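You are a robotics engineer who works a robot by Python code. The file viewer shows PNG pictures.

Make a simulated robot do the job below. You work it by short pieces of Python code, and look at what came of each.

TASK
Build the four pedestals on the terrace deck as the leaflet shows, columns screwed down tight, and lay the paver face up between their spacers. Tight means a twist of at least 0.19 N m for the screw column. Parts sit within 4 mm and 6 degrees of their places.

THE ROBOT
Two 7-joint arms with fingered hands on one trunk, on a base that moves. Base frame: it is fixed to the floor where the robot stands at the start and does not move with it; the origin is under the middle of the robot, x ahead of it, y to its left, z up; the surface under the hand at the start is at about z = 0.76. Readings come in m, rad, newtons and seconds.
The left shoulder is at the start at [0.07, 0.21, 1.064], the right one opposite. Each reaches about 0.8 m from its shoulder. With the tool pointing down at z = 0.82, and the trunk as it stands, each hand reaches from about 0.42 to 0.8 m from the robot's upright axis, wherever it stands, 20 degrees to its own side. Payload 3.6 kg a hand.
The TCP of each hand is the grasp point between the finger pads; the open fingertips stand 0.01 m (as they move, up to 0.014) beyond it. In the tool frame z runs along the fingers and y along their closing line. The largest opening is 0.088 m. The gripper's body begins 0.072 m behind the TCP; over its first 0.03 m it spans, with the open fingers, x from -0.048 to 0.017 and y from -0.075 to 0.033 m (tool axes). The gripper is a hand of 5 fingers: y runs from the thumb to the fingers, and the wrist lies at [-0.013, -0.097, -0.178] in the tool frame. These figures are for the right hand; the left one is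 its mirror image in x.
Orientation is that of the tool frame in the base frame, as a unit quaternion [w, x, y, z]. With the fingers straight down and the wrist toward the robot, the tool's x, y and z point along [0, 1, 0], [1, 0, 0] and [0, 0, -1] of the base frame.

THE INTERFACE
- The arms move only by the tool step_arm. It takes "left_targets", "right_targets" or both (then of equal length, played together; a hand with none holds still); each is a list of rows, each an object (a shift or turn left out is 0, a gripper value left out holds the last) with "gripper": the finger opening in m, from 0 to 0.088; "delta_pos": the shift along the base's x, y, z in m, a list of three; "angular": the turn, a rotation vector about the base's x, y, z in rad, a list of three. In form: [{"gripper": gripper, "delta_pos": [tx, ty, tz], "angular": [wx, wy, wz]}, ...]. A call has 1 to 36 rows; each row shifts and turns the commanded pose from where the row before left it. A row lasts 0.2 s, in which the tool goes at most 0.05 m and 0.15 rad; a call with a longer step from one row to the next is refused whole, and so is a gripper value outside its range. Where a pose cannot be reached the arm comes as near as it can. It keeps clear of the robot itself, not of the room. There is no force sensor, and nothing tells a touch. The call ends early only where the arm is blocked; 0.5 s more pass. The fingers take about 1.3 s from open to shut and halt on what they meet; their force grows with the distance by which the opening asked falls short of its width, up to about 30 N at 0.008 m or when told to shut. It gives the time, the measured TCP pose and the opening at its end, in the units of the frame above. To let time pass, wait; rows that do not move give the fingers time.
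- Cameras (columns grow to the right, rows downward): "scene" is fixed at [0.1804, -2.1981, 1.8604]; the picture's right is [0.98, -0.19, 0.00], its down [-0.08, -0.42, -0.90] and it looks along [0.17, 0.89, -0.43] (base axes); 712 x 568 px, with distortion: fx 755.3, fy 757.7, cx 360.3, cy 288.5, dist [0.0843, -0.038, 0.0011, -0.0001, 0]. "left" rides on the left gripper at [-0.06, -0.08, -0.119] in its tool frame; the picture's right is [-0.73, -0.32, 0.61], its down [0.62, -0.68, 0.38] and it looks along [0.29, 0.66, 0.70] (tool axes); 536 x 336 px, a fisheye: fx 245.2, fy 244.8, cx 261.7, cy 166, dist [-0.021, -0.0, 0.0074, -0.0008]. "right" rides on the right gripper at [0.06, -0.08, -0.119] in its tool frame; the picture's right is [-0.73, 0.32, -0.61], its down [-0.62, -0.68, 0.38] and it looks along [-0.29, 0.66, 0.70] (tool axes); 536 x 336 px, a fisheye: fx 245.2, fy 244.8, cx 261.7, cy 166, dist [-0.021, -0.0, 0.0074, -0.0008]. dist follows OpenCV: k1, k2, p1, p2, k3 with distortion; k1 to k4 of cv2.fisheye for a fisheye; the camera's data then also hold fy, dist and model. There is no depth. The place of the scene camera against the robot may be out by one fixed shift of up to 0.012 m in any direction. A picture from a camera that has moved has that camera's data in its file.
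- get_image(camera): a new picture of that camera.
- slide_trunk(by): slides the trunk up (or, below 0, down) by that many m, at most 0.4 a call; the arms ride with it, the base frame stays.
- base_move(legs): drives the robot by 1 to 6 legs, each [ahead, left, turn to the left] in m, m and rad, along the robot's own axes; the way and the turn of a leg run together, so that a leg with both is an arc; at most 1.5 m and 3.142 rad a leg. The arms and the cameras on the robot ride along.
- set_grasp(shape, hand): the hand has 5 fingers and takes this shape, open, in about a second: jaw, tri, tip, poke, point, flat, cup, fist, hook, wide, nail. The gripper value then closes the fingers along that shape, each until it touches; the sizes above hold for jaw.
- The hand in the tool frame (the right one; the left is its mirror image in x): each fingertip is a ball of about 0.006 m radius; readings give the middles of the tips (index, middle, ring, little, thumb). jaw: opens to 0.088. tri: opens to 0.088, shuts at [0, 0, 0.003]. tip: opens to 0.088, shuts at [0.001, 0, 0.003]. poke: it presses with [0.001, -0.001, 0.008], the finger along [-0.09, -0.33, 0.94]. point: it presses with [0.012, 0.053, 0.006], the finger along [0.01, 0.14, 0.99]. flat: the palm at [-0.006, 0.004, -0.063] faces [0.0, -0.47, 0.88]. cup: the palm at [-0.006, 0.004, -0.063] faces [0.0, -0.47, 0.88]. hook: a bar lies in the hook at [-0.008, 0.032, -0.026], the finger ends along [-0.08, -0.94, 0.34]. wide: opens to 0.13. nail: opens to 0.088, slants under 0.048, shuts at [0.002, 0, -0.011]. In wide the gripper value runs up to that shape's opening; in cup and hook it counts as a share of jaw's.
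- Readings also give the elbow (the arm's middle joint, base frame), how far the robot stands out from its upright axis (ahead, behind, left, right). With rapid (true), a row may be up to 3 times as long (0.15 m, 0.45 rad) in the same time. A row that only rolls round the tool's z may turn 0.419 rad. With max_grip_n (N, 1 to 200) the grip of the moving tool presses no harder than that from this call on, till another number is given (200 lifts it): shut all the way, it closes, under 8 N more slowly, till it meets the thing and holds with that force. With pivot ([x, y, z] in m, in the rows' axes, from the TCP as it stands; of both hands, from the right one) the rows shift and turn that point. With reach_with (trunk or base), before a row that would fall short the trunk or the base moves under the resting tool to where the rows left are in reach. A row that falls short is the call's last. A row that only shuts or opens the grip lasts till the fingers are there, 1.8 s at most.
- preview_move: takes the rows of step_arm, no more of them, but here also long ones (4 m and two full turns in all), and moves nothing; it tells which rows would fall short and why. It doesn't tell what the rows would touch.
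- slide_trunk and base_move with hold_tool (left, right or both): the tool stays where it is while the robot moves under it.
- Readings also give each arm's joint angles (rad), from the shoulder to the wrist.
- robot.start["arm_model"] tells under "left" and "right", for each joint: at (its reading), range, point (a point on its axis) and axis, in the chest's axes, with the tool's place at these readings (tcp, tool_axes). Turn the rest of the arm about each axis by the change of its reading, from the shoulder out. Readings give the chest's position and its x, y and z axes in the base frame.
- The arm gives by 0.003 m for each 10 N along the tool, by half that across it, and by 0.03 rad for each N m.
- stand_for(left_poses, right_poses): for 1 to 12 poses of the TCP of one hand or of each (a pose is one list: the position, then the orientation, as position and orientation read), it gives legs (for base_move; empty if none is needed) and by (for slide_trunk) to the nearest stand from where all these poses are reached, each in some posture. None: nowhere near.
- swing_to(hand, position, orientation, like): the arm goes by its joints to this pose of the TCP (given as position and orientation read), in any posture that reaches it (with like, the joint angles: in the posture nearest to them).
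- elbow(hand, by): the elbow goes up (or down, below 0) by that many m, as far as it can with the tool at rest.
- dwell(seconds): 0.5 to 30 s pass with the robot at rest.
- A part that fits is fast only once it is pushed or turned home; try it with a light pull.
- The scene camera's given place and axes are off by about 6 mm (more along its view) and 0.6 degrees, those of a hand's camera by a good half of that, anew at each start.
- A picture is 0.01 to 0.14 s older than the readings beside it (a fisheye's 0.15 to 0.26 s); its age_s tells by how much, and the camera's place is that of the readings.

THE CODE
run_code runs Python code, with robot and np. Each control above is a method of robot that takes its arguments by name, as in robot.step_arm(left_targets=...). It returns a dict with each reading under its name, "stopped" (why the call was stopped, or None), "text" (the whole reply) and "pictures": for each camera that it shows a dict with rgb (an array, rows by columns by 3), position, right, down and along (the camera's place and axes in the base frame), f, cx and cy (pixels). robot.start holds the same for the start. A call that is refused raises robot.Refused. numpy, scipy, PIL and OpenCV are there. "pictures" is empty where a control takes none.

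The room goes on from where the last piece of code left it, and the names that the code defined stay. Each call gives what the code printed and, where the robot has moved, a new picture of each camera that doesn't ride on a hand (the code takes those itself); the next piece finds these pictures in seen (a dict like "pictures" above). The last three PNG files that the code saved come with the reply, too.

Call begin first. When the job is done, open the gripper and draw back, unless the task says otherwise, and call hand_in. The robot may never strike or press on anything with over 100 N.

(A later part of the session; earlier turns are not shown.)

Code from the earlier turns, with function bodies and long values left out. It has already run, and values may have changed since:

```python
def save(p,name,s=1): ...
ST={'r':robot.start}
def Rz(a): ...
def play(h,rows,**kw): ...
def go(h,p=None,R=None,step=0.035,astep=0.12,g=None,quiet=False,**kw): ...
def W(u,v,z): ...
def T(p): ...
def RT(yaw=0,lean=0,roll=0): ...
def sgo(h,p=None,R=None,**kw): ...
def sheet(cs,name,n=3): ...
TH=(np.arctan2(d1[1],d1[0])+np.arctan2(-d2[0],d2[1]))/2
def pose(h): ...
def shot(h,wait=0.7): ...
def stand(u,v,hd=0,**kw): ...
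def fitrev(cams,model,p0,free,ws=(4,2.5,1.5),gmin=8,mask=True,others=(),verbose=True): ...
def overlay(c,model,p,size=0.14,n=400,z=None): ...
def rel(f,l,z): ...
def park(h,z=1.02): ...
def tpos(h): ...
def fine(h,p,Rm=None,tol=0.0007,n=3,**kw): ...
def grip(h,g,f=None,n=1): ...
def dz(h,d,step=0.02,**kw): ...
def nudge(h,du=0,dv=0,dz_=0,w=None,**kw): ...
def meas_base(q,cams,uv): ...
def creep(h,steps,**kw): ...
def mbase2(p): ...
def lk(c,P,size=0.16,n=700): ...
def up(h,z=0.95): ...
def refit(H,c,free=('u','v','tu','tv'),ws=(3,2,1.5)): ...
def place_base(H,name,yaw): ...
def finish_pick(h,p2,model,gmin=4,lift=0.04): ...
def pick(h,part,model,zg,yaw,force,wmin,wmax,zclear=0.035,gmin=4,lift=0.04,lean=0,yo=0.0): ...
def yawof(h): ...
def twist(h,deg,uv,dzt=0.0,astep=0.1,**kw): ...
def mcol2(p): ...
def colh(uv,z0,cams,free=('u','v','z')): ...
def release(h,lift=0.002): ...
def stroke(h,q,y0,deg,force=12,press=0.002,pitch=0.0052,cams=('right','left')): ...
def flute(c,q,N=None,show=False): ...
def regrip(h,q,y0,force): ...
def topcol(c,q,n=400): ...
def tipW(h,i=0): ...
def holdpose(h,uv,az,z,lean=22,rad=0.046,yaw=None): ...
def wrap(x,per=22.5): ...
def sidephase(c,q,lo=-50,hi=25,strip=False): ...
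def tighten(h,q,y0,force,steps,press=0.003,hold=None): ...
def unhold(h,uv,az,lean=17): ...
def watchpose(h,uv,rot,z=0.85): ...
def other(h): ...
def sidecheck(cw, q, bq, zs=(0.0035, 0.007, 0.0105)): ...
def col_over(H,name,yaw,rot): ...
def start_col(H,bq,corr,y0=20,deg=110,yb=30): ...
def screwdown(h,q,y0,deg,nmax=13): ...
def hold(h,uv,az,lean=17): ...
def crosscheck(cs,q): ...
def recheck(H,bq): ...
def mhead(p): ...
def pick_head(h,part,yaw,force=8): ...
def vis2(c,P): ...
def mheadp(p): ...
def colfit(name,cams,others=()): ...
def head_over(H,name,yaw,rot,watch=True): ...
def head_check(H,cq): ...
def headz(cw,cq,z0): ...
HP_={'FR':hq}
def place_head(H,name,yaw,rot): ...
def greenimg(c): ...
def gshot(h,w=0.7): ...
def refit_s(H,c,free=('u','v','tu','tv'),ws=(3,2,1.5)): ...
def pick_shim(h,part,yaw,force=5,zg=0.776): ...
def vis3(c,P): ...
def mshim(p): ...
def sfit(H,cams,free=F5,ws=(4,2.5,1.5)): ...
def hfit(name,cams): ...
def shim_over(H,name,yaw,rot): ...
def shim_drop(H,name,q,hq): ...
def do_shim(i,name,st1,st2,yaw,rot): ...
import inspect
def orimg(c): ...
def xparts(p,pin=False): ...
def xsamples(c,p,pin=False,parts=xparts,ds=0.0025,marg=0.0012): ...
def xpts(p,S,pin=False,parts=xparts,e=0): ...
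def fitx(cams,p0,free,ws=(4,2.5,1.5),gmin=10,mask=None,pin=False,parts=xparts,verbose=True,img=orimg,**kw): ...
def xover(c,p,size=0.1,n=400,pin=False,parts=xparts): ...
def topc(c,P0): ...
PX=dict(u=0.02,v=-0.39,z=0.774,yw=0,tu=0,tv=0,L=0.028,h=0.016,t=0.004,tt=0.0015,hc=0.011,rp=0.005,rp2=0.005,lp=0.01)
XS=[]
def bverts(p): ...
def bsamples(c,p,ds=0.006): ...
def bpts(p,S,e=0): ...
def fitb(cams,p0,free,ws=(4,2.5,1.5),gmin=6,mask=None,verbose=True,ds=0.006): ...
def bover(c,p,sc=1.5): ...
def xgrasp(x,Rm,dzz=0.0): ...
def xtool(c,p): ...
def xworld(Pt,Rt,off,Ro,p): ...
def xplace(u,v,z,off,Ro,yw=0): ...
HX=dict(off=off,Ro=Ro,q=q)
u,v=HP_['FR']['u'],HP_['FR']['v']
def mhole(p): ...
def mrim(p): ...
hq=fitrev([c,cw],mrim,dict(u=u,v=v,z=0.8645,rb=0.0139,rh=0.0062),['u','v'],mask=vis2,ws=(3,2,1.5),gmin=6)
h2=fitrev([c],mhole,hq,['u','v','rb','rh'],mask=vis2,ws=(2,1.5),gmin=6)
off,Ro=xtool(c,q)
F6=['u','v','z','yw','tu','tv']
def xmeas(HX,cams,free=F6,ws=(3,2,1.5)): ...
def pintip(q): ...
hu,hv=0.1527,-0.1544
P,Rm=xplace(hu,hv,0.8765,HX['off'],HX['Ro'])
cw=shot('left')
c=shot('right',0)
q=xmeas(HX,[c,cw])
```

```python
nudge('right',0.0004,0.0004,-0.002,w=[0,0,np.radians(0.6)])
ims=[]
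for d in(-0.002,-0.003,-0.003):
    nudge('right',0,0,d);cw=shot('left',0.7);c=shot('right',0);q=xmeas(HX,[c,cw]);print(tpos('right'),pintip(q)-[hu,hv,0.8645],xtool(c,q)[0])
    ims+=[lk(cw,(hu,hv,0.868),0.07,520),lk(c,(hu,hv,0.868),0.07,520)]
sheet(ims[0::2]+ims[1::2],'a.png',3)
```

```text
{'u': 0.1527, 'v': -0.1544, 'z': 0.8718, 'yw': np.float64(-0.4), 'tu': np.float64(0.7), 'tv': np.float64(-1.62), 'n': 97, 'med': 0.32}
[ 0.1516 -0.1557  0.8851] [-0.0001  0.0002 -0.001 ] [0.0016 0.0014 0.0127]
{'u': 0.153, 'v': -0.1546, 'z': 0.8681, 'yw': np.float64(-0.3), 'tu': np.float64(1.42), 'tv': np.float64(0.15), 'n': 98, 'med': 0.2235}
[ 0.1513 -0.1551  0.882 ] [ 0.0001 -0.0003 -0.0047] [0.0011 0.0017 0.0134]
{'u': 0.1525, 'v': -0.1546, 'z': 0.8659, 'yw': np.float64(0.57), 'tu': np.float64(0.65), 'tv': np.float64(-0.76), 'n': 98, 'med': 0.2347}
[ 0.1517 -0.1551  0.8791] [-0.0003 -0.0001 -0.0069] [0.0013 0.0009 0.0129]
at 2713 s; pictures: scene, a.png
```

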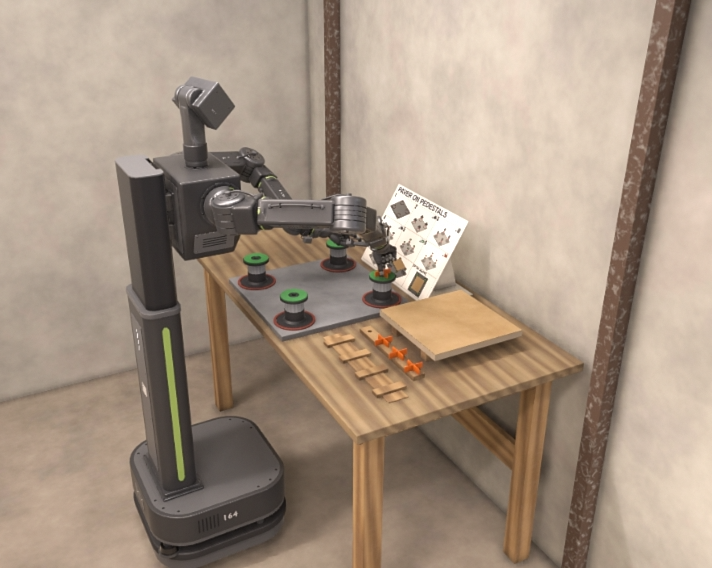

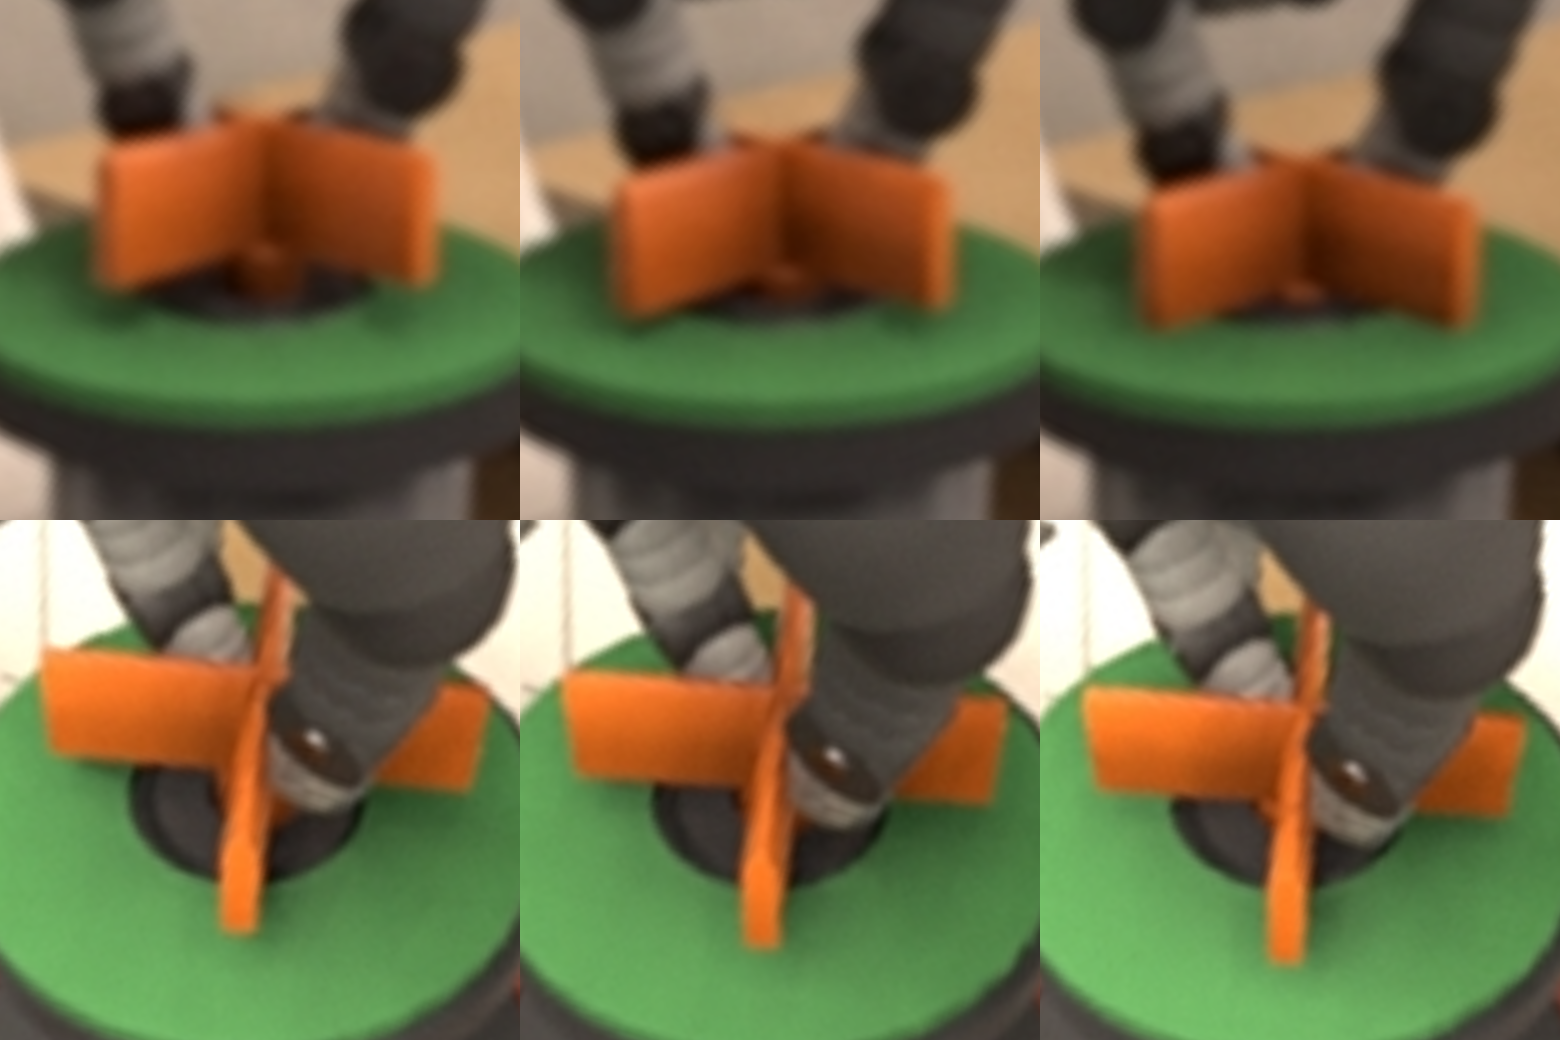

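```python
ims=[]
nudge('right',0,0,-0.0015);nudge('right',0,0,-0.001);cw=shot('left',0.7);c=shot('right',0);q=xmeas(HX,[c,cw]);print(tpos('right'),xtool(c,q)[0])
ims+=[lk(cw,(hu,hv,0.868),0.07,520),lk(c,(hu,hv,0.868),0.07,520)]
grip('right',0.032);cw=shot('left',0.3);c=shot('right',0);q=fitx([c,cw],q,F6,ws=(3,2,1.5))
ims+=[lk(cw,(hu,hv,0.868),0.07,520),lk(c,(hu,hv,0.868),0.07,520)]
dz('right',0.02,0.004);dz('right',0.02,0.01);cw=shot('left',0.7);c=shot('right',0);q=fitx([c,cw],q,F6,ws=(3,2,1.5))
ims+=[lk(cw,(hu,hv,0.868),0.07,520),lk(c,(hu,hv,0.868),0.07,520)]
sheet(ims[0::2]+ims[1::2],'a.png',3);XP={'FR':q}
```

```text
{'u': 0.1527, 'v': -0.1545, 'z': 0.8653, 'yw': np.float64(0.41), 'tu': np.float64(1.1), 'tv': np.float64(0.45), 'n': 95, 'med': 0.2684}
[ 0.1521 -0.1553  0.8768] [0.0015 0.0007 0.0113]
grip 0.0327 [[-0.0001, 0.0224, 0.0036], [-0.0062, -0.0027, -0.04], [-0.021, -0.0056, -0.0472], [-0.0306, -0.0075, -0.0516], [0.0003, -0.0228, 0.0019]]
Traceback (most recent call last):
  File "code107", line 4, in <module>
    grip('right',0.032);cw=shot('left',0.3);c=shot('right',0);q=fitx([c,cw],q,F6,ws=(3,2,1.5))
                           ~~~~^^^^^^^^^^^^
  File "code16", line 24, in shot
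    if wait: upd(robot.dwell(seconds=wait))
                 ~~~~~~~~~~~^^^^^^^^^^^^^^
Refused: 0.3 is not a number from 0.5 to 30
at 2717 s; pictures: scene
```

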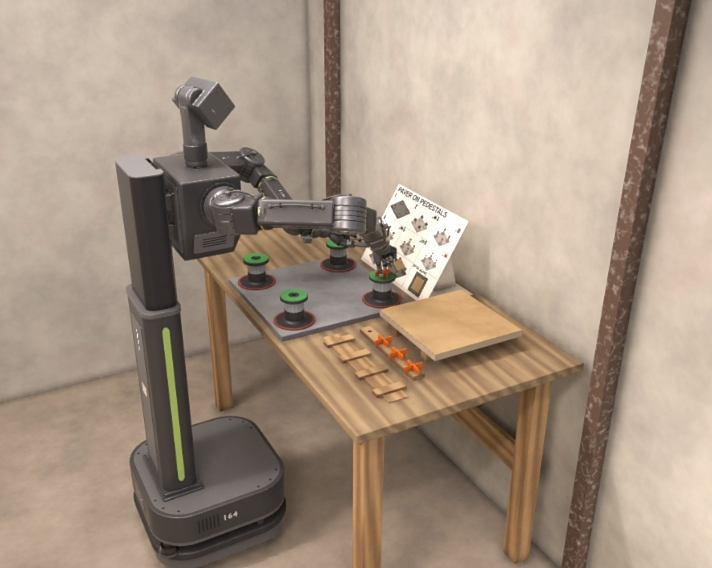

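```python
cw=shot('left',0.5);c=shot('right',0);q=fitx([c,cw],q,F6,ws=(3,2,1.5))
ims+=[lk(cw,(hu,hv,0.868),0.07,520),lk(c,(hu,hv,0.868),0.07,520)]
dz('right',0.02,0.004);dz('right',0.02,0.01);cw=shot('left',0.7);c=shot('right',0);q=fitx([c,cw],q,F6,ws=(3,2,1.5))
ims+=[lk(cw,(hu,hv,0.868),0.07,520),lk(c,(hu,hv,0.868),0.07,520)]
sheet(ims[0::2]+ims[1::2],'a.png',3);XP={'FR':q}
```

```text
{'u': 0.1521, 'v': -0.1525, 'z': 0.8665, 'yw': np.float64(1.55), 'tu': np.float64(0.49), 'tv': np.float64(-0.08), 'n': 88, 'med': 0.2577}
{'u': 0.1532, 'v': -0.1533, 'z': 0.8659, 'yw': np.float64(1.85), 'tu': np.float64(0.08), 'tv': np.float64(-0.37), 'n': 113, 'med': 0.2045}
at 2721 s; pictures: scene, a.png
```

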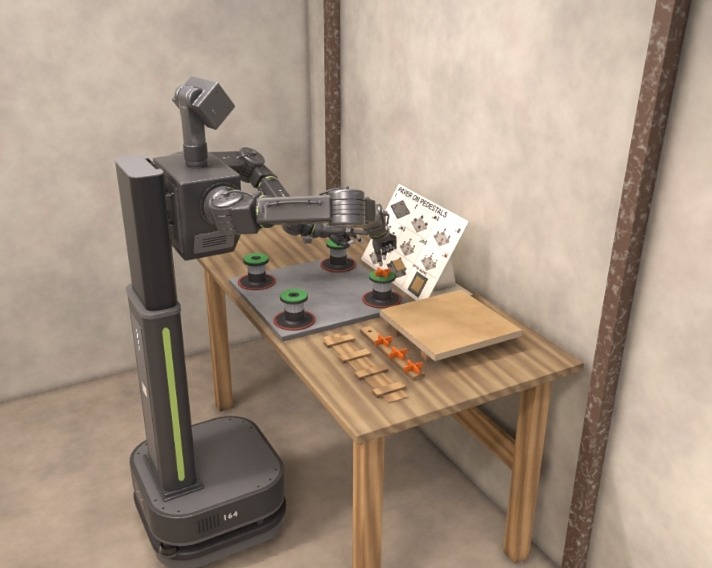

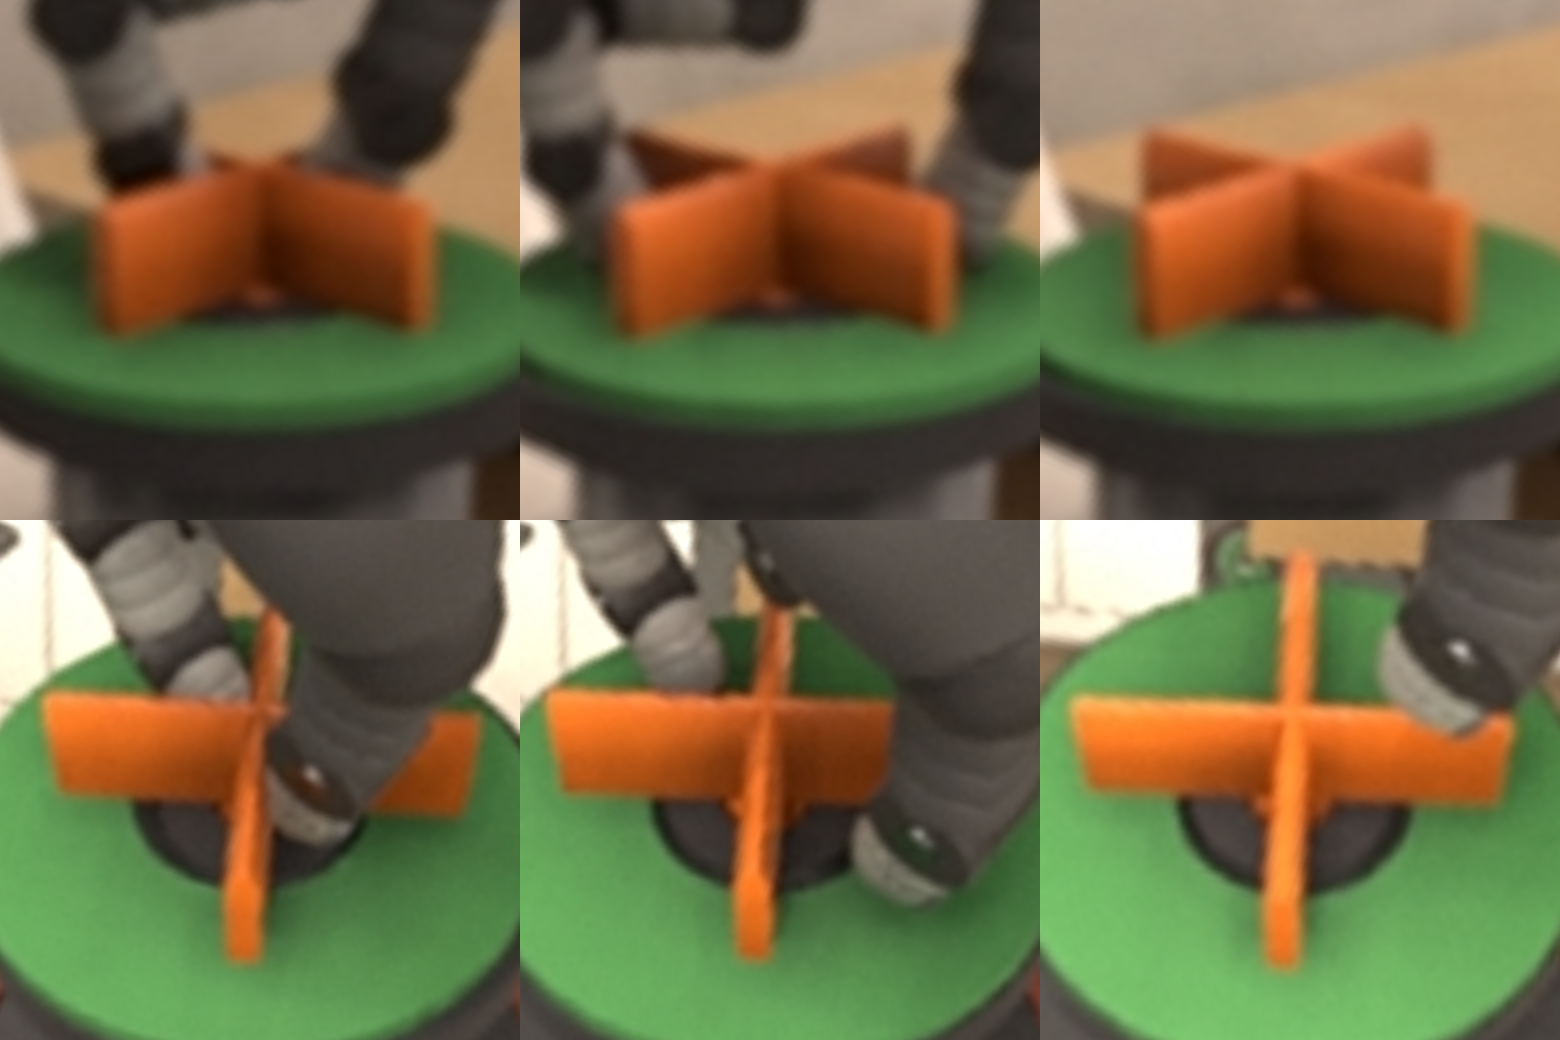

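```python
cw0=cw
grip('right',0.0,30)
Rm=RT(45,0,-3);q=XP['FR'];hu,hv=0.1530,-0.1538
P=W(hu,hv,0.8817+0.006+0.004)-Rm@[0,0,0.003];go('right',P,Rm,step=0.005,astep=0.03);fine('right',P,Rm)
ims=[];zs=[]
for d in(-0.003,-0.002,-0.002,-0.002):
    nudge('right',0,0,d);cw=shot('left',0.7);print(tpos('right'),ST['r']['right_grip_width'],tipW('right',0),tipW('right',4));ims.append(lk(cw,(hu,hv,0.873),0.07,520))
dz('right',0.012,0.004);dz('right',0.02,0.01);cw=shot('left',0.7);c=shot('right',0);q=fitx([c,cw],q,F6,ws=(3,2,1.5))
sheet([lk(cw0,(hu,hv,0.873),0.07,520)]+ims+[lk(cw,(hu,hv,0.873),0.07,520)],'a.png',3)
```

```text
grip 0.0 [[0.0044, -0.0148, -0.0037], [-0.0071, -0.0017, -0.0433], [-0.0213, -0.0058, -0.0507], [-0.03, -0.0057, -0.0566], [-0.0039, 0.0099, -0.0034]]
right at [ 0.6877 -0.088   0.8935] err mm [-0.8  0.2  1.2] deg [-0.1 -0.2  0.2] grip 0.0 t 2725.1
fine right [ 0.1533 -0.1539  0.8943] [-0.5  0.1  0.4] [-0.1   0.31 -0.31]
[ 0.1531 -0.1544  0.8908] 0.0 [ 0.1477 -0.1552  0.8893] [ 0.1582 -0.1582  0.8903]
[ 0.1532 -0.1544  0.8904] 0.0 [ 0.1478 -0.1551  0.8889] [ 0.1583 -0.1581  0.8899]
[ 0.1533 -0.1548  0.8905] 0.0 [ 0.1479 -0.1556  0.8889] [ 0.1584 -0.1586  0.8899]
[ 0.1526 -0.1544  0.8898] 0.0 [ 0.1472 -0.1556  0.8891] [ 0.1567 -0.1588  0.8895]
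{'u': 0.1521, 'v': -0.1535, 'z': 0.866, 'yw': np.float64(1.69), 'tu': np.float64(0.26), 'tv': np.float64(-0.21), 'n': 108, 'med': 0.2682}
at 2738 s; pictures: scene, a.png
```

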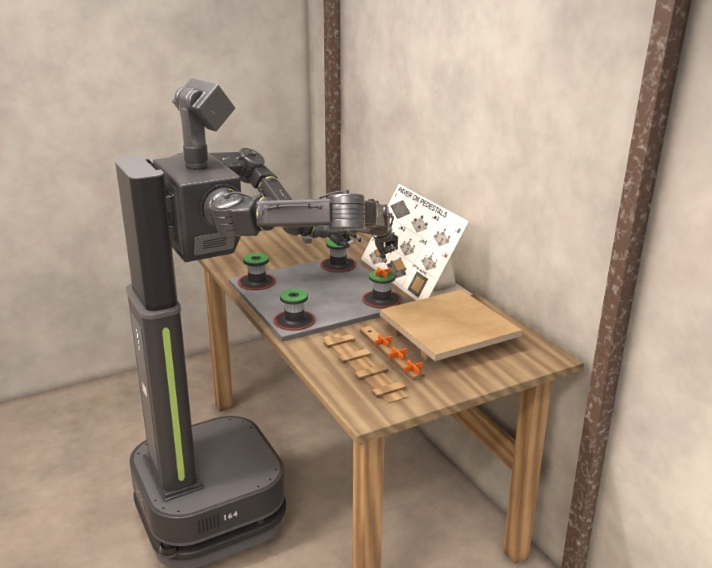

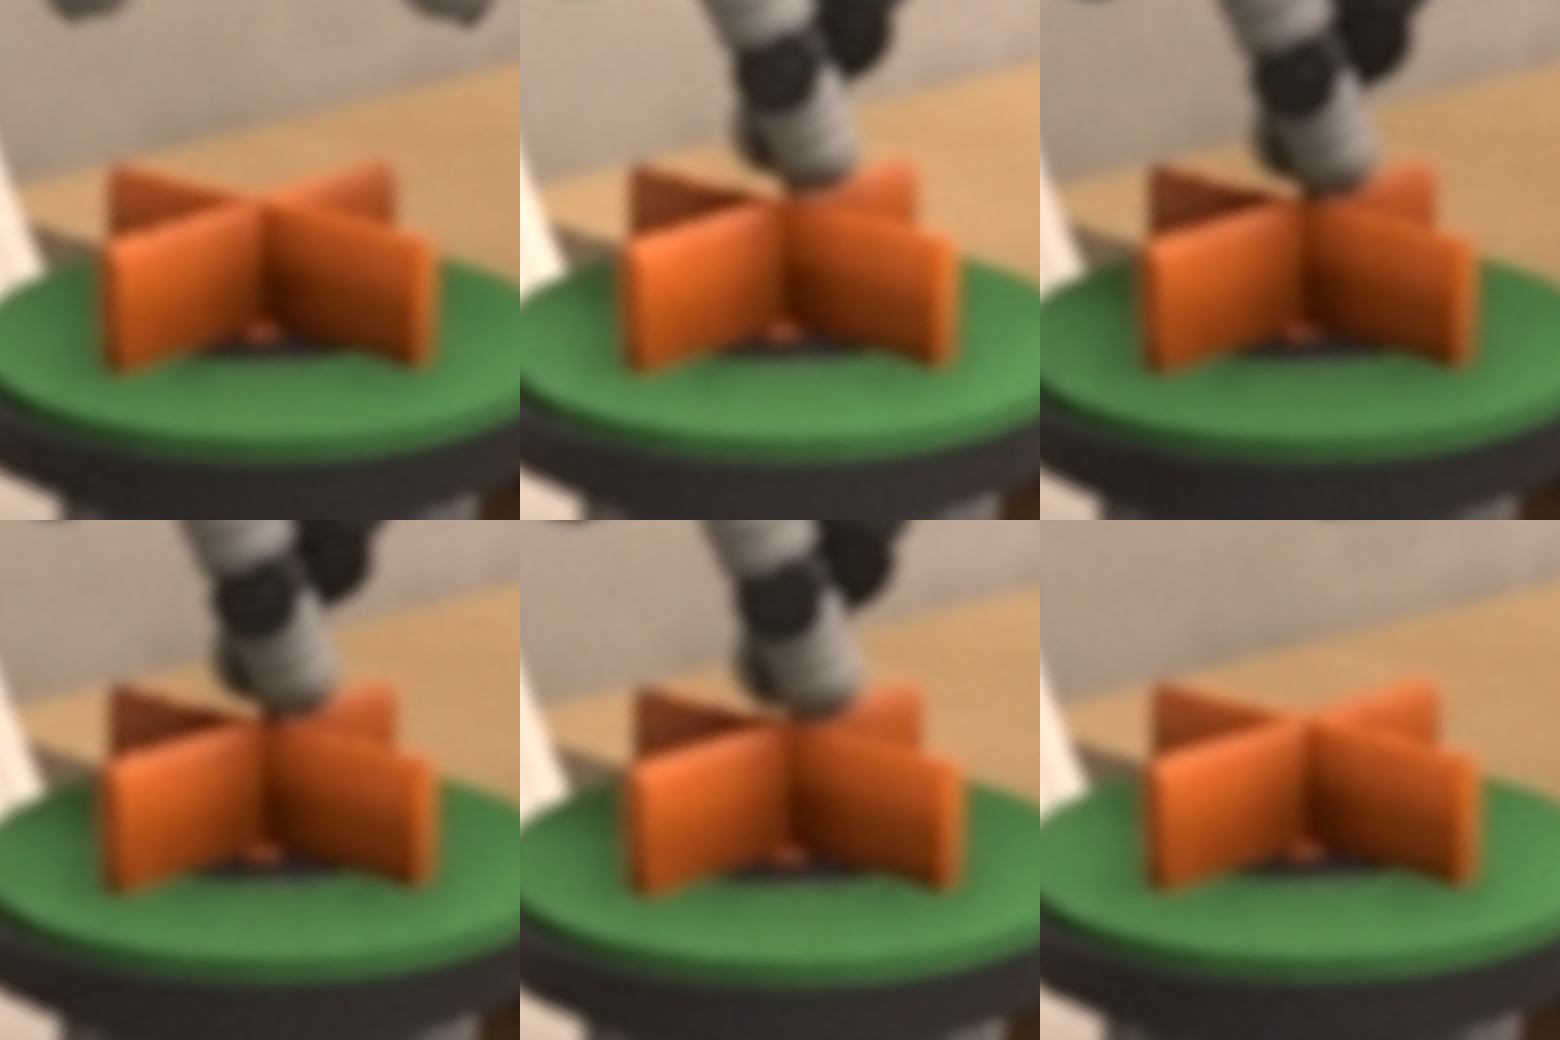

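```python
grip('right',0.034,6)
def xturn(q,target=0.0,h='right',maxn=14):
    sg=-1 if np.degrees(q['yw']*10)>target else 1
    y0=45+sg*12;Rm=RT(y0,0,-5);P=W(q['u'],q['v'],0.876)-Rm@[0,0,0.003]
    go(h,P+[0,0,0.02],Rm,step=0.008,astep=0.08,quiet=True);go(h,P,Rm,step=0.004,quiet=True);fine(h,P,Rm)
    c=shot(h,0);cw=shot(other(h),0);q0=fitx([c,cw],q,['u','v','yw'],ws=(2.5,1.5));log=[]
    piv=(W(q['u'],q['v'],0.876)-pose(h)[0]).tolist()
    for i in range(maxn):
        d=np.radians(sg*(4 if i<2 else 1.2))
        play(h,[dict(angular=[0,0,float(d)])]);c=shot(h,0.6);cw=shot(other(h),0);q=fitx([c,cw],q,['u','v','yw'],ws=(2.5,1.5),verbose=False);y=np.degrees(q['yw']*10)
        print(i,round(yawof(h),1),round(y,2),round(q['u'],4),round(q['v'],4))
        if sg*(y-target)>-0.5:break
    im=xover(c,q,0.09,520)
    play(h,[dict(angular=[0,0,float(np.radians(-sg*5))])]*2);dz(h,0.02,0.004);dz(h,0.02,0.01)
    c=shot(h,0.7);cw=shot(other(h),0);q=fitx([c,cw],q,F6,ws=(3,2,1.5));sheet([im,xover(c,q,0.09,520),xover(cw,q,0.09,520)],'a.png',3);return q
print(ST['r']['right_fingertips'])
XP['FR']=xturn(q)
```

```text
grip 0.0323 [[0.0006, 0.0231, 0.0036], [-0.0071, -0.0028, -0.0394], [-0.0211, -0.0053, -0.0468], [-0.0312, -0.0071, -0.052], [0.0, -0.024, 0.0028]]
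[[0.0006, 0.0231, 0.0036], [-0.0071, -0.0028, -0.0394], [-0.0211, -0.0053, -0.0468], [-0.0312, -0.0071, -0.052], [0.0, -0.024, 0.0028]]
fine right [ 0.1519 -0.1527  0.8788] [ 0.3 -0.6  0.2] [-0.13 -0.11 -0.3 ]
{'u': 0.1522, 'v': -0.154, 'yw': np.float64(1.5), 'n': 88, 'med': 0.2779}
0 29.4 1.21 0.152 -0.1541
1 25.3 1.22 0.152 -0.1537
2 23.8 1.45 0.1522 -0.1535
3 22.9 1.67 0.1524 -0.1531
4 21.7 1.66 0.152 -0.1529
5 20.4 0.48 0.1525 -0.1542
{'u': 0.1518, 'v': -0.1541, 'z': 0.8654, 'yw': np.float64(0.34), 'tu': np.float64(-0.06), 'tv': np.float64(0.46), 'n': 116, 'med': 0.2263}
at 2760 s; pictures: scene, a.png
```

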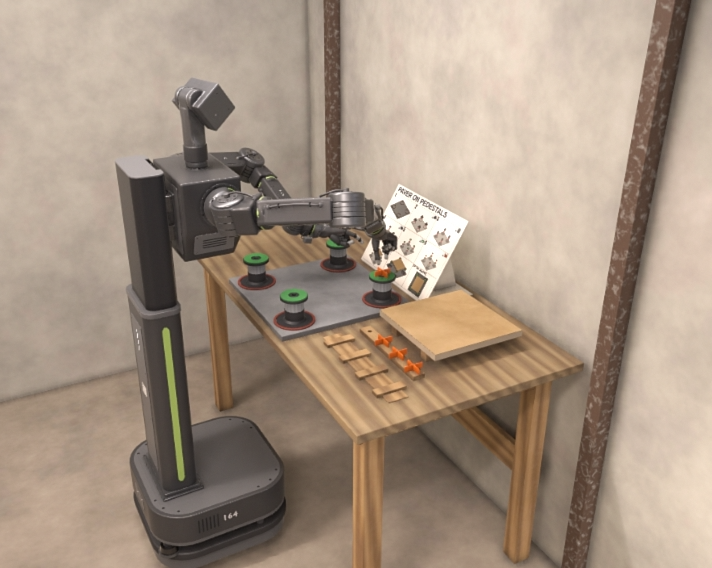

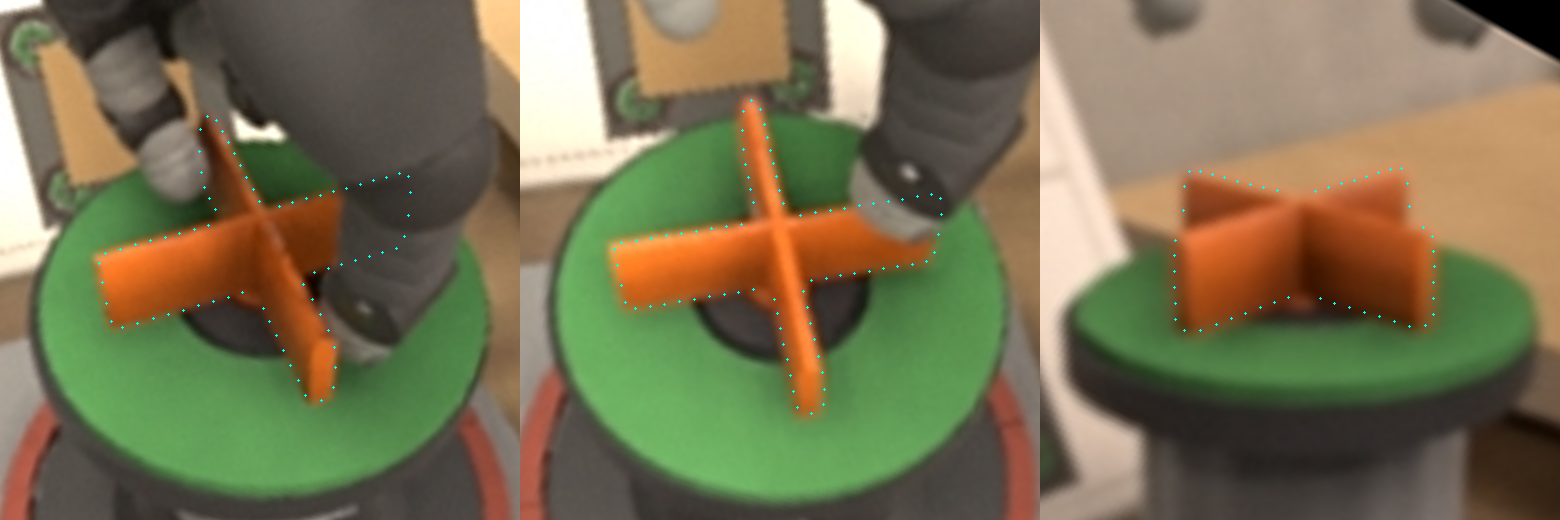

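```python
def pick_cross(x,h='right'):
    Rm=RT(45,0,-8)
    if not sgo(h,xgrasp(x,Rm,0.07),Rm,step=0.025):return
    grip(h,0.03,6)
    go(h,xgrasp(x,Rm,0.024),Rm,step=0.008,quiet=True);fine(h,xgrasp(x,Rm,0.024),Rm)
    c=shot(h,0);p=fitx([c],dict(PX,u=x['u'],v=x['v']),['u','v','yw'])
    if np.hypot(p['u']-x['u'],p['v']-x['v'])>0.003 or p['med']>0.5: print('not where expected');save(xover(c,p,0.12,700),'a.png');return
    x=dict(x,u=(x['u']+p['u'])/2,v=(x['v']+p['v'])/2)
    P=xgrasp(x,Rm,0.0005);dz(h,P[2]-pose(h)[0][2],0.003);fine(h,P,Rm)
    grip(h,0.0,6);w=ST['r'][h+'_grip_width']
    c=shot(h,0.5);p=fitx([c],p,['u','v','yw','tu','tv']);off,Ro=xtool(c,p)
    if not 0.003<w<0.012: print('bad grip');save(xover(c,p,0.12,700),'a.png');return
    dz(h,0.012,0.003);dz(h,0.02,0.005);c=shot(h,0.7);q=fitx([c],xworld(c['P'],c['Rm'],off,Ro,p),F6);off,Ro=xtool(c,q);print('in hand',off)
    return dict(off=off,Ro=Ro)
def mhole1(p): return [(p['rh'],p['z'],'all')],[]
def cross_over(HX,name,rot):
    u,v=HP_[name]['u'],HP_[name]['v']
    P,Rm=xplace(u,v,0.925,HX['off'],HX['Ro'])
    if not sgo('right',P,Rm,step=0.02):return
    for z in(0.98,0.885):
        P,Rm=watchpose('left',(u,v),rot,z)
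        if not sgo('left',P,Rm,step=0.02):return
    cw=shot('left');c=shot('right',0)
    hq=fitrev([c,cw],mrim,dict(u=u,v=v,z=0.8645,rb=0.0149,rh=0.0061),['u','v'],mask=vis2,ws=(3,2,1.5),gmin=6)
    h2=fitrev([c],mhole1,hq,['u','v'],mask=vis2,ws=(2,1.5),gmin=5)
    ims=[overlay(cw,mrim,hq,0.1,520),overlay(c,mhole,h2,0.05,520)]
    hu,hv=(hq['u']+h2['u'])/2,(hq['v']+h2['v'])/2
    q=xmeas(HX,[c],('u','v','yw','tu','tv'),ws=(5,3,2,1.5));HX['off'],HX['Ro']=xtool(c,q)
    P,Rm=xplace(hu,hv,0.888,HX['off'],HX['Ro']);go('right',P,Rm,step=0.006,astep=0.02)
    cw=shot('left');c=shot('right',0);q=xmeas(HX,[c,cw],ws=(4,3,2,1.5));HX['off'],HX['Ro']=xtool(c,q);print(HX['off'])
    P,Rm=xplace(hu,hv,0.877,HX['off'],HX['Ro'],-0.5);go('right',P,Rm,step=0.003,astep=0.02);fine('right',P,Rm)
    cw=shot('left');c=shot('right',0);q=xmeas(HX,[c,cw]);print('pin off',pintip(q)-[hu,hv,0.8645])
    ims+=[xover(cw,q,0.08,520,pin=True),xover(c,q,0.08,520,pin=True),lk(cw,(hu,hv,0.868),0.06,520),lk(c,(hu,hv,0.868),0.06,520)]
    sheet(ims,'a.png',3);return q,hu,hv
def cross_in(HX,name,q,hu,hv):
    e=pintip(q)-[hu,hv,0.8645]
    nudge('right',-0.8*e[0],-0.8*e[1],-0.002,w=[0,0,-0.7*(q['yw']*10+np.radians(0.5))]);ims=[]
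    for i in range(7):
        d=-min(0.003,max(0.0015,q['z']-0.8655)) if i else -0.002
        nudge('right',0,0,d);cw=shot('left',0.7);c=shot('right',0);q=xmeas(HX,[c,cw]);o=xtool(c,q)[0];print(tpos('right'),pintip(q)-[hu,hv,0.8645],o)
        if q['z']>0.869 and (o[2]<HX['off'][2]-0.002 or max(abs(q['tu']),abs(q['tv']))*573>5):
            print('stuck');sheet([lk(cw,(hu,hv,0.868),0.07,520),lk(c,(hu,hv,0.868),0.07,520)],'b.png',2);return
        if q['z']<0.8668:break
    nudge('right',0,0,-0.0015,w=[0,0,-0.7*(q['yw']*10+np.radians(0.5))]);cw=shot('left',0.7);c=shot('right',0);q=xmeas(HX,[c,cw]);print(xtool(c,q)[0])
    ims+=[lk(cw,(hu,hv,0.868),0.07,520),lk(c,(hu,hv,0.868),0.07,520)]
    grip('right',0.034)
    dz('right',0.02,0.004);dz('right',0.02,0.01);cw=shot('left',0.7);c=shot('right',0);q=fitx([c,cw],q,F6,ws=(3,2,1.5))
    ims+=[xover(cw,q,0.08,520),xover(c,q,0.08,520)];sheet(ims,'b.png',2);XP[name]=q;return q
def fetch_cross(i,st1,st2):
    up('right',0.98);up('left',0.99);park('left');sgo('right',rel(0.53,-0.2,0.98),RT(45,0,-8))
    stand(*st1);HX=pick_cross(XS[i])
    if not HX:return
    up('right',0.97);sgo('right',rel(0.53,-0.15,0.97),RT(45,0,-8),step=0.025)
    for s_ in st2: stand(*s_)
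    return HX
HX=fetch_cross(1,(-0.56,-0.27),[(-0.41,0.28)])
if HX: r=cross_over(HX,'FL',-20)
```

```text
left at [0.4365 0.3686 1.0177] err mm [ 0.4 -1.3  2.3] deg [0.6 0.3 0.4] grip 0.0808 t 2764.9
right at [ 0.6619 -0.1472  0.978 ] err mm [ 1.5 -1.2  2. ] deg [-0.2 -0.1 -0.1] grip 0.0321 t 2766.2
base [-0.561 -0.268  0.01 ]
right at [ 0.629  -0.3528  0.8586] err mm [ 1.  -0.5 -0.9] deg [0.1 0.  0.2] grip 0.0321 t 2770.5
grip 0.0286 [[0.0004, 0.0216, 0.0036], [-0.0071, -0.0028, -0.0394], [-0.0211, -0.006, -0.0462], [-0.03, -0.0074, -0.0531], [-0.0003, -0.021, 0.004]]
fine right [ 0.0191 -0.3909  0.8117] [-0.2  0.9 -0. ] [0.2  0.03 0.04]
{'u': 0.0186, 'v': -0.3903, 'yw': np.float64(-0.13), 'n': 62, 'med': 0.1576}
fine right [ 0.0174 -0.3896  0.7876] [1.4 0.  0.6] [-0.2  -0.    0.06]
grip 0.0055 [[0.0004, 0.0089, 0.0037], [-0.0074, -0.0027, -0.0465], [-0.0211, -0.0054, -0.0512], [-0.03, -0.0072, -0.0567], [0.0003, -0.0097, 0.0018]]
{'u': 0.0178, 'v': -0.3898, 'yw': np.float64(0.66), 'tu': np.float64(1.35), 'tv': np.float64(1.11), 'n': 53, 'med': 0.1888}
{'u': 0.0176, 'v': -0.3893, 'z': 0.8085, 'yw': np.float64(0.78), 'tu': np.float64(2.37), 'tv': np.float64(1.62), 'n': 55, 'med': 0.1399}
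in hand [ 0.0023 -0.0003  0.0112]
right at [ 0.5923 -0.3924  0.9677] err mm [-1.5 -2.3  2.3] deg [-0.2  0.1  0.1] grip 0.0048 t 2792.3
base [-0.412  0.274  0.583]
right at [0.5942 0.2024 0.9382] err mm [-0.2 -0.5 -1.7] deg [ 0.2 -0.1 -0.1] grip 0.0071 t 2796.9
left at [0.5578 0.3882 0.9789] err mm [-2.1  0.4  1.1] deg [-0.  -0.1  0.1] grip 0.0808 t 2800.6
left at [0.554 0.388 0.886] err mm [ 1.7  0.6 -1. ] deg [-0.1 -0.   0.1] grip 0.0808 t 2802.1
{'u': 0.1534, 'v': 0.1504, 'n': 268, 'med': 0.3443}
{'u': 0.1535, 'v': 0.1506, 'n': 62, 'med': 0.1116}
{'u': 0.1512, 'v': 0.1515, 'yw': np.float64(0.35), 'tu': np.float64(-1.33), 'tv': np.float64(-1.58), 'n': 65, 'med': 0.1759}
right at [0.5972 0.2021 0.8976] err mm [-0.2  0.   1.8] deg [-0.2  0.2  0.1] grip 0.0078 t 2804.8
{'u': 0.1544, 'v': 0.1512, 'z': 0.886, 'yw': np.float64(-2.81), 'tu': np.float64(-2.48), 'tv': np.float64(-0.26), 'n': 94, 'med': 0.24}
[0.0024 0.0006 0.0119]
right at [0.596  0.2006 0.8887] err mm [1.1 1.3 0.4] deg [-0.1  0.3  0.2] grip 0.0079 t 2806.7
fine right [0.1534 0.1497 0.8895] [ 0.4  0.  -0.4] [0.46 0.01 0.18]
{'u': 0.1535, 'v': 0.1505, 'z': 0.8769, 'yw': np.float64(0.54), 'tu': np.float64(2.68), 'tv': np.float64(1.46), 'n': 102, 'med': 0.2538}
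pin off [-0.0003 -0.0002  0.0041]
at 2812 s; pictures: scene, a.png
```

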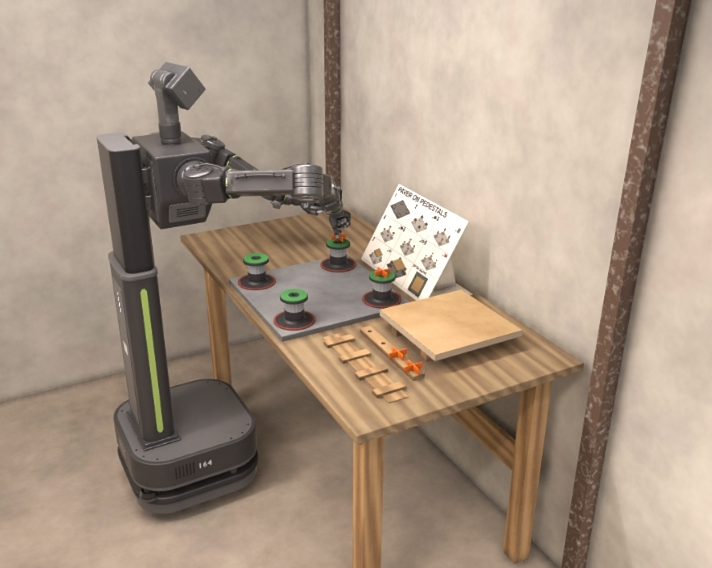

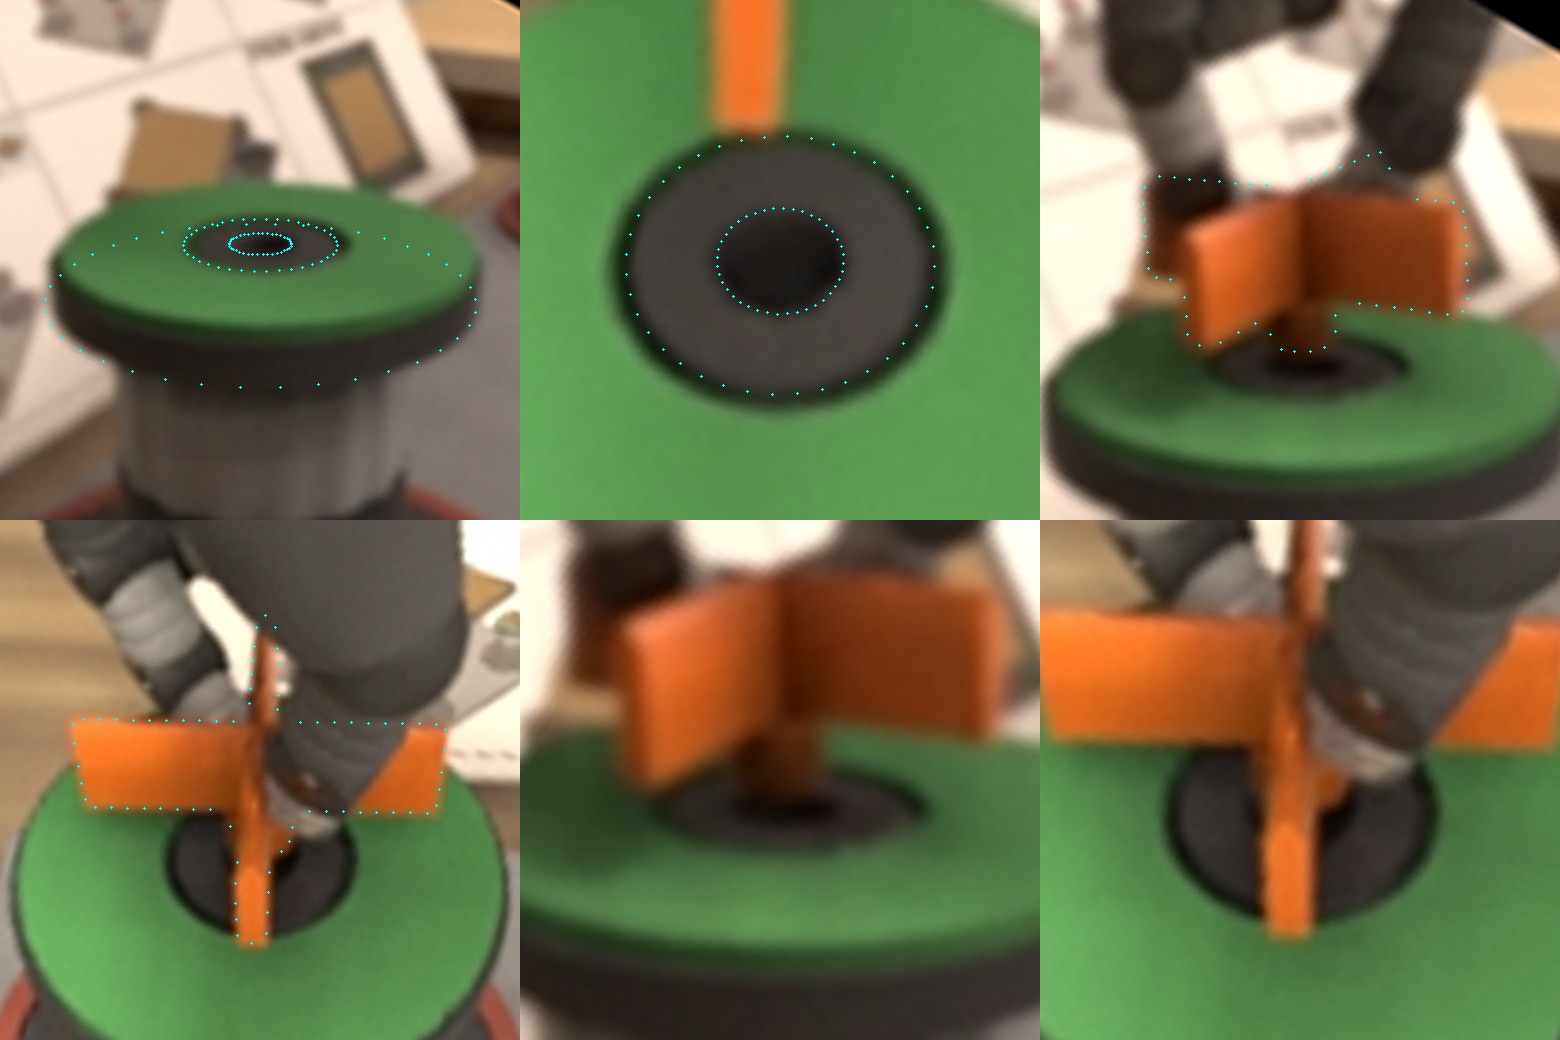

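```python
q,hu,hv=r
src=inspect.getsource(cross_over).replace("z=0.8645,rb","z=0.8657,rb").replace("0.877,HX","0.8775,HX");exec(src)
q=cross_in(HX,'FL',q,hu-0.0013,hv)
```

```text
{'u': 0.1523, 'v': 0.1511, 'z': 0.8727, 'yw': np.float64(-0.24), 'tu': np.float64(3.08), 'tv': np.float64(1.57), 'n': 99, 'med': 0.2608}
[0.1519 0.1505 0.8858] [-0.0003  0.0004 -0.0001] [0.002  0.0006 0.0124]
{'u': 0.1529, 'v': 0.1507, 'z': 0.8701, 'yw': np.float64(-0.18), 'tu': np.float64(3.36), 'tv': np.float64(0.8), 'n': 97, 'med': 0.2073}
[0.1527 0.1501 0.8828] [ 0.0003  0.0001 -0.0027] [0.0022 0.0005 0.0123]
{'u': 0.1542, 'v': 0.1506, 'z': 0.8682, 'yw': np.float64(1.92), 'tu': np.float64(3.18), 'tv': np.float64(-0.12), 'n': 97, 'med': 0.2735}
[0.1544 0.15   0.8806] [ 0.0016  0.0002 -0.0046] [0.0019 0.0004 0.0123]
{'u': 0.1537, 'v': 0.1503, 'z': 0.866, 'yw': np.float64(1.78), 'tu': np.float64(0.18), 'tv': np.float64(0.65), 'n': 94, 'med': 0.2684}
[0.1527 0.1502 0.8784] [ 0.0015 -0.0003 -0.0068] [0.0012 0.0007 0.0122]
{'u': 0.1533, 'v': 0.1502, 'z': 0.8662, 'yw': np.float64(1.59), 'tu': np.float64(0.27), 'tv': np.float64(0.43), 'n': 102, 'med': 0.2919}
[0.0012 0.0006 0.0116]
grip 0.0341 [[-0.0019, 0.0238, 0.0032], [-0.0067, -0.0028, -0.04], [-0.0205, -0.0065, -0.0468], [-0.0303, -0.0069, -0.0522], [0.0, -0.024, 0.003]]
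{'u': 0.1532, 'v': 0.1525, 'z': 0.8655, 'yw': np.float64(0.45), 'tu': np.float64(0.84), 'tv': np.float64(-0.07), 'n': 109, 'med': 0.2912}
at 2824 s; pictures: scene, b.png
```

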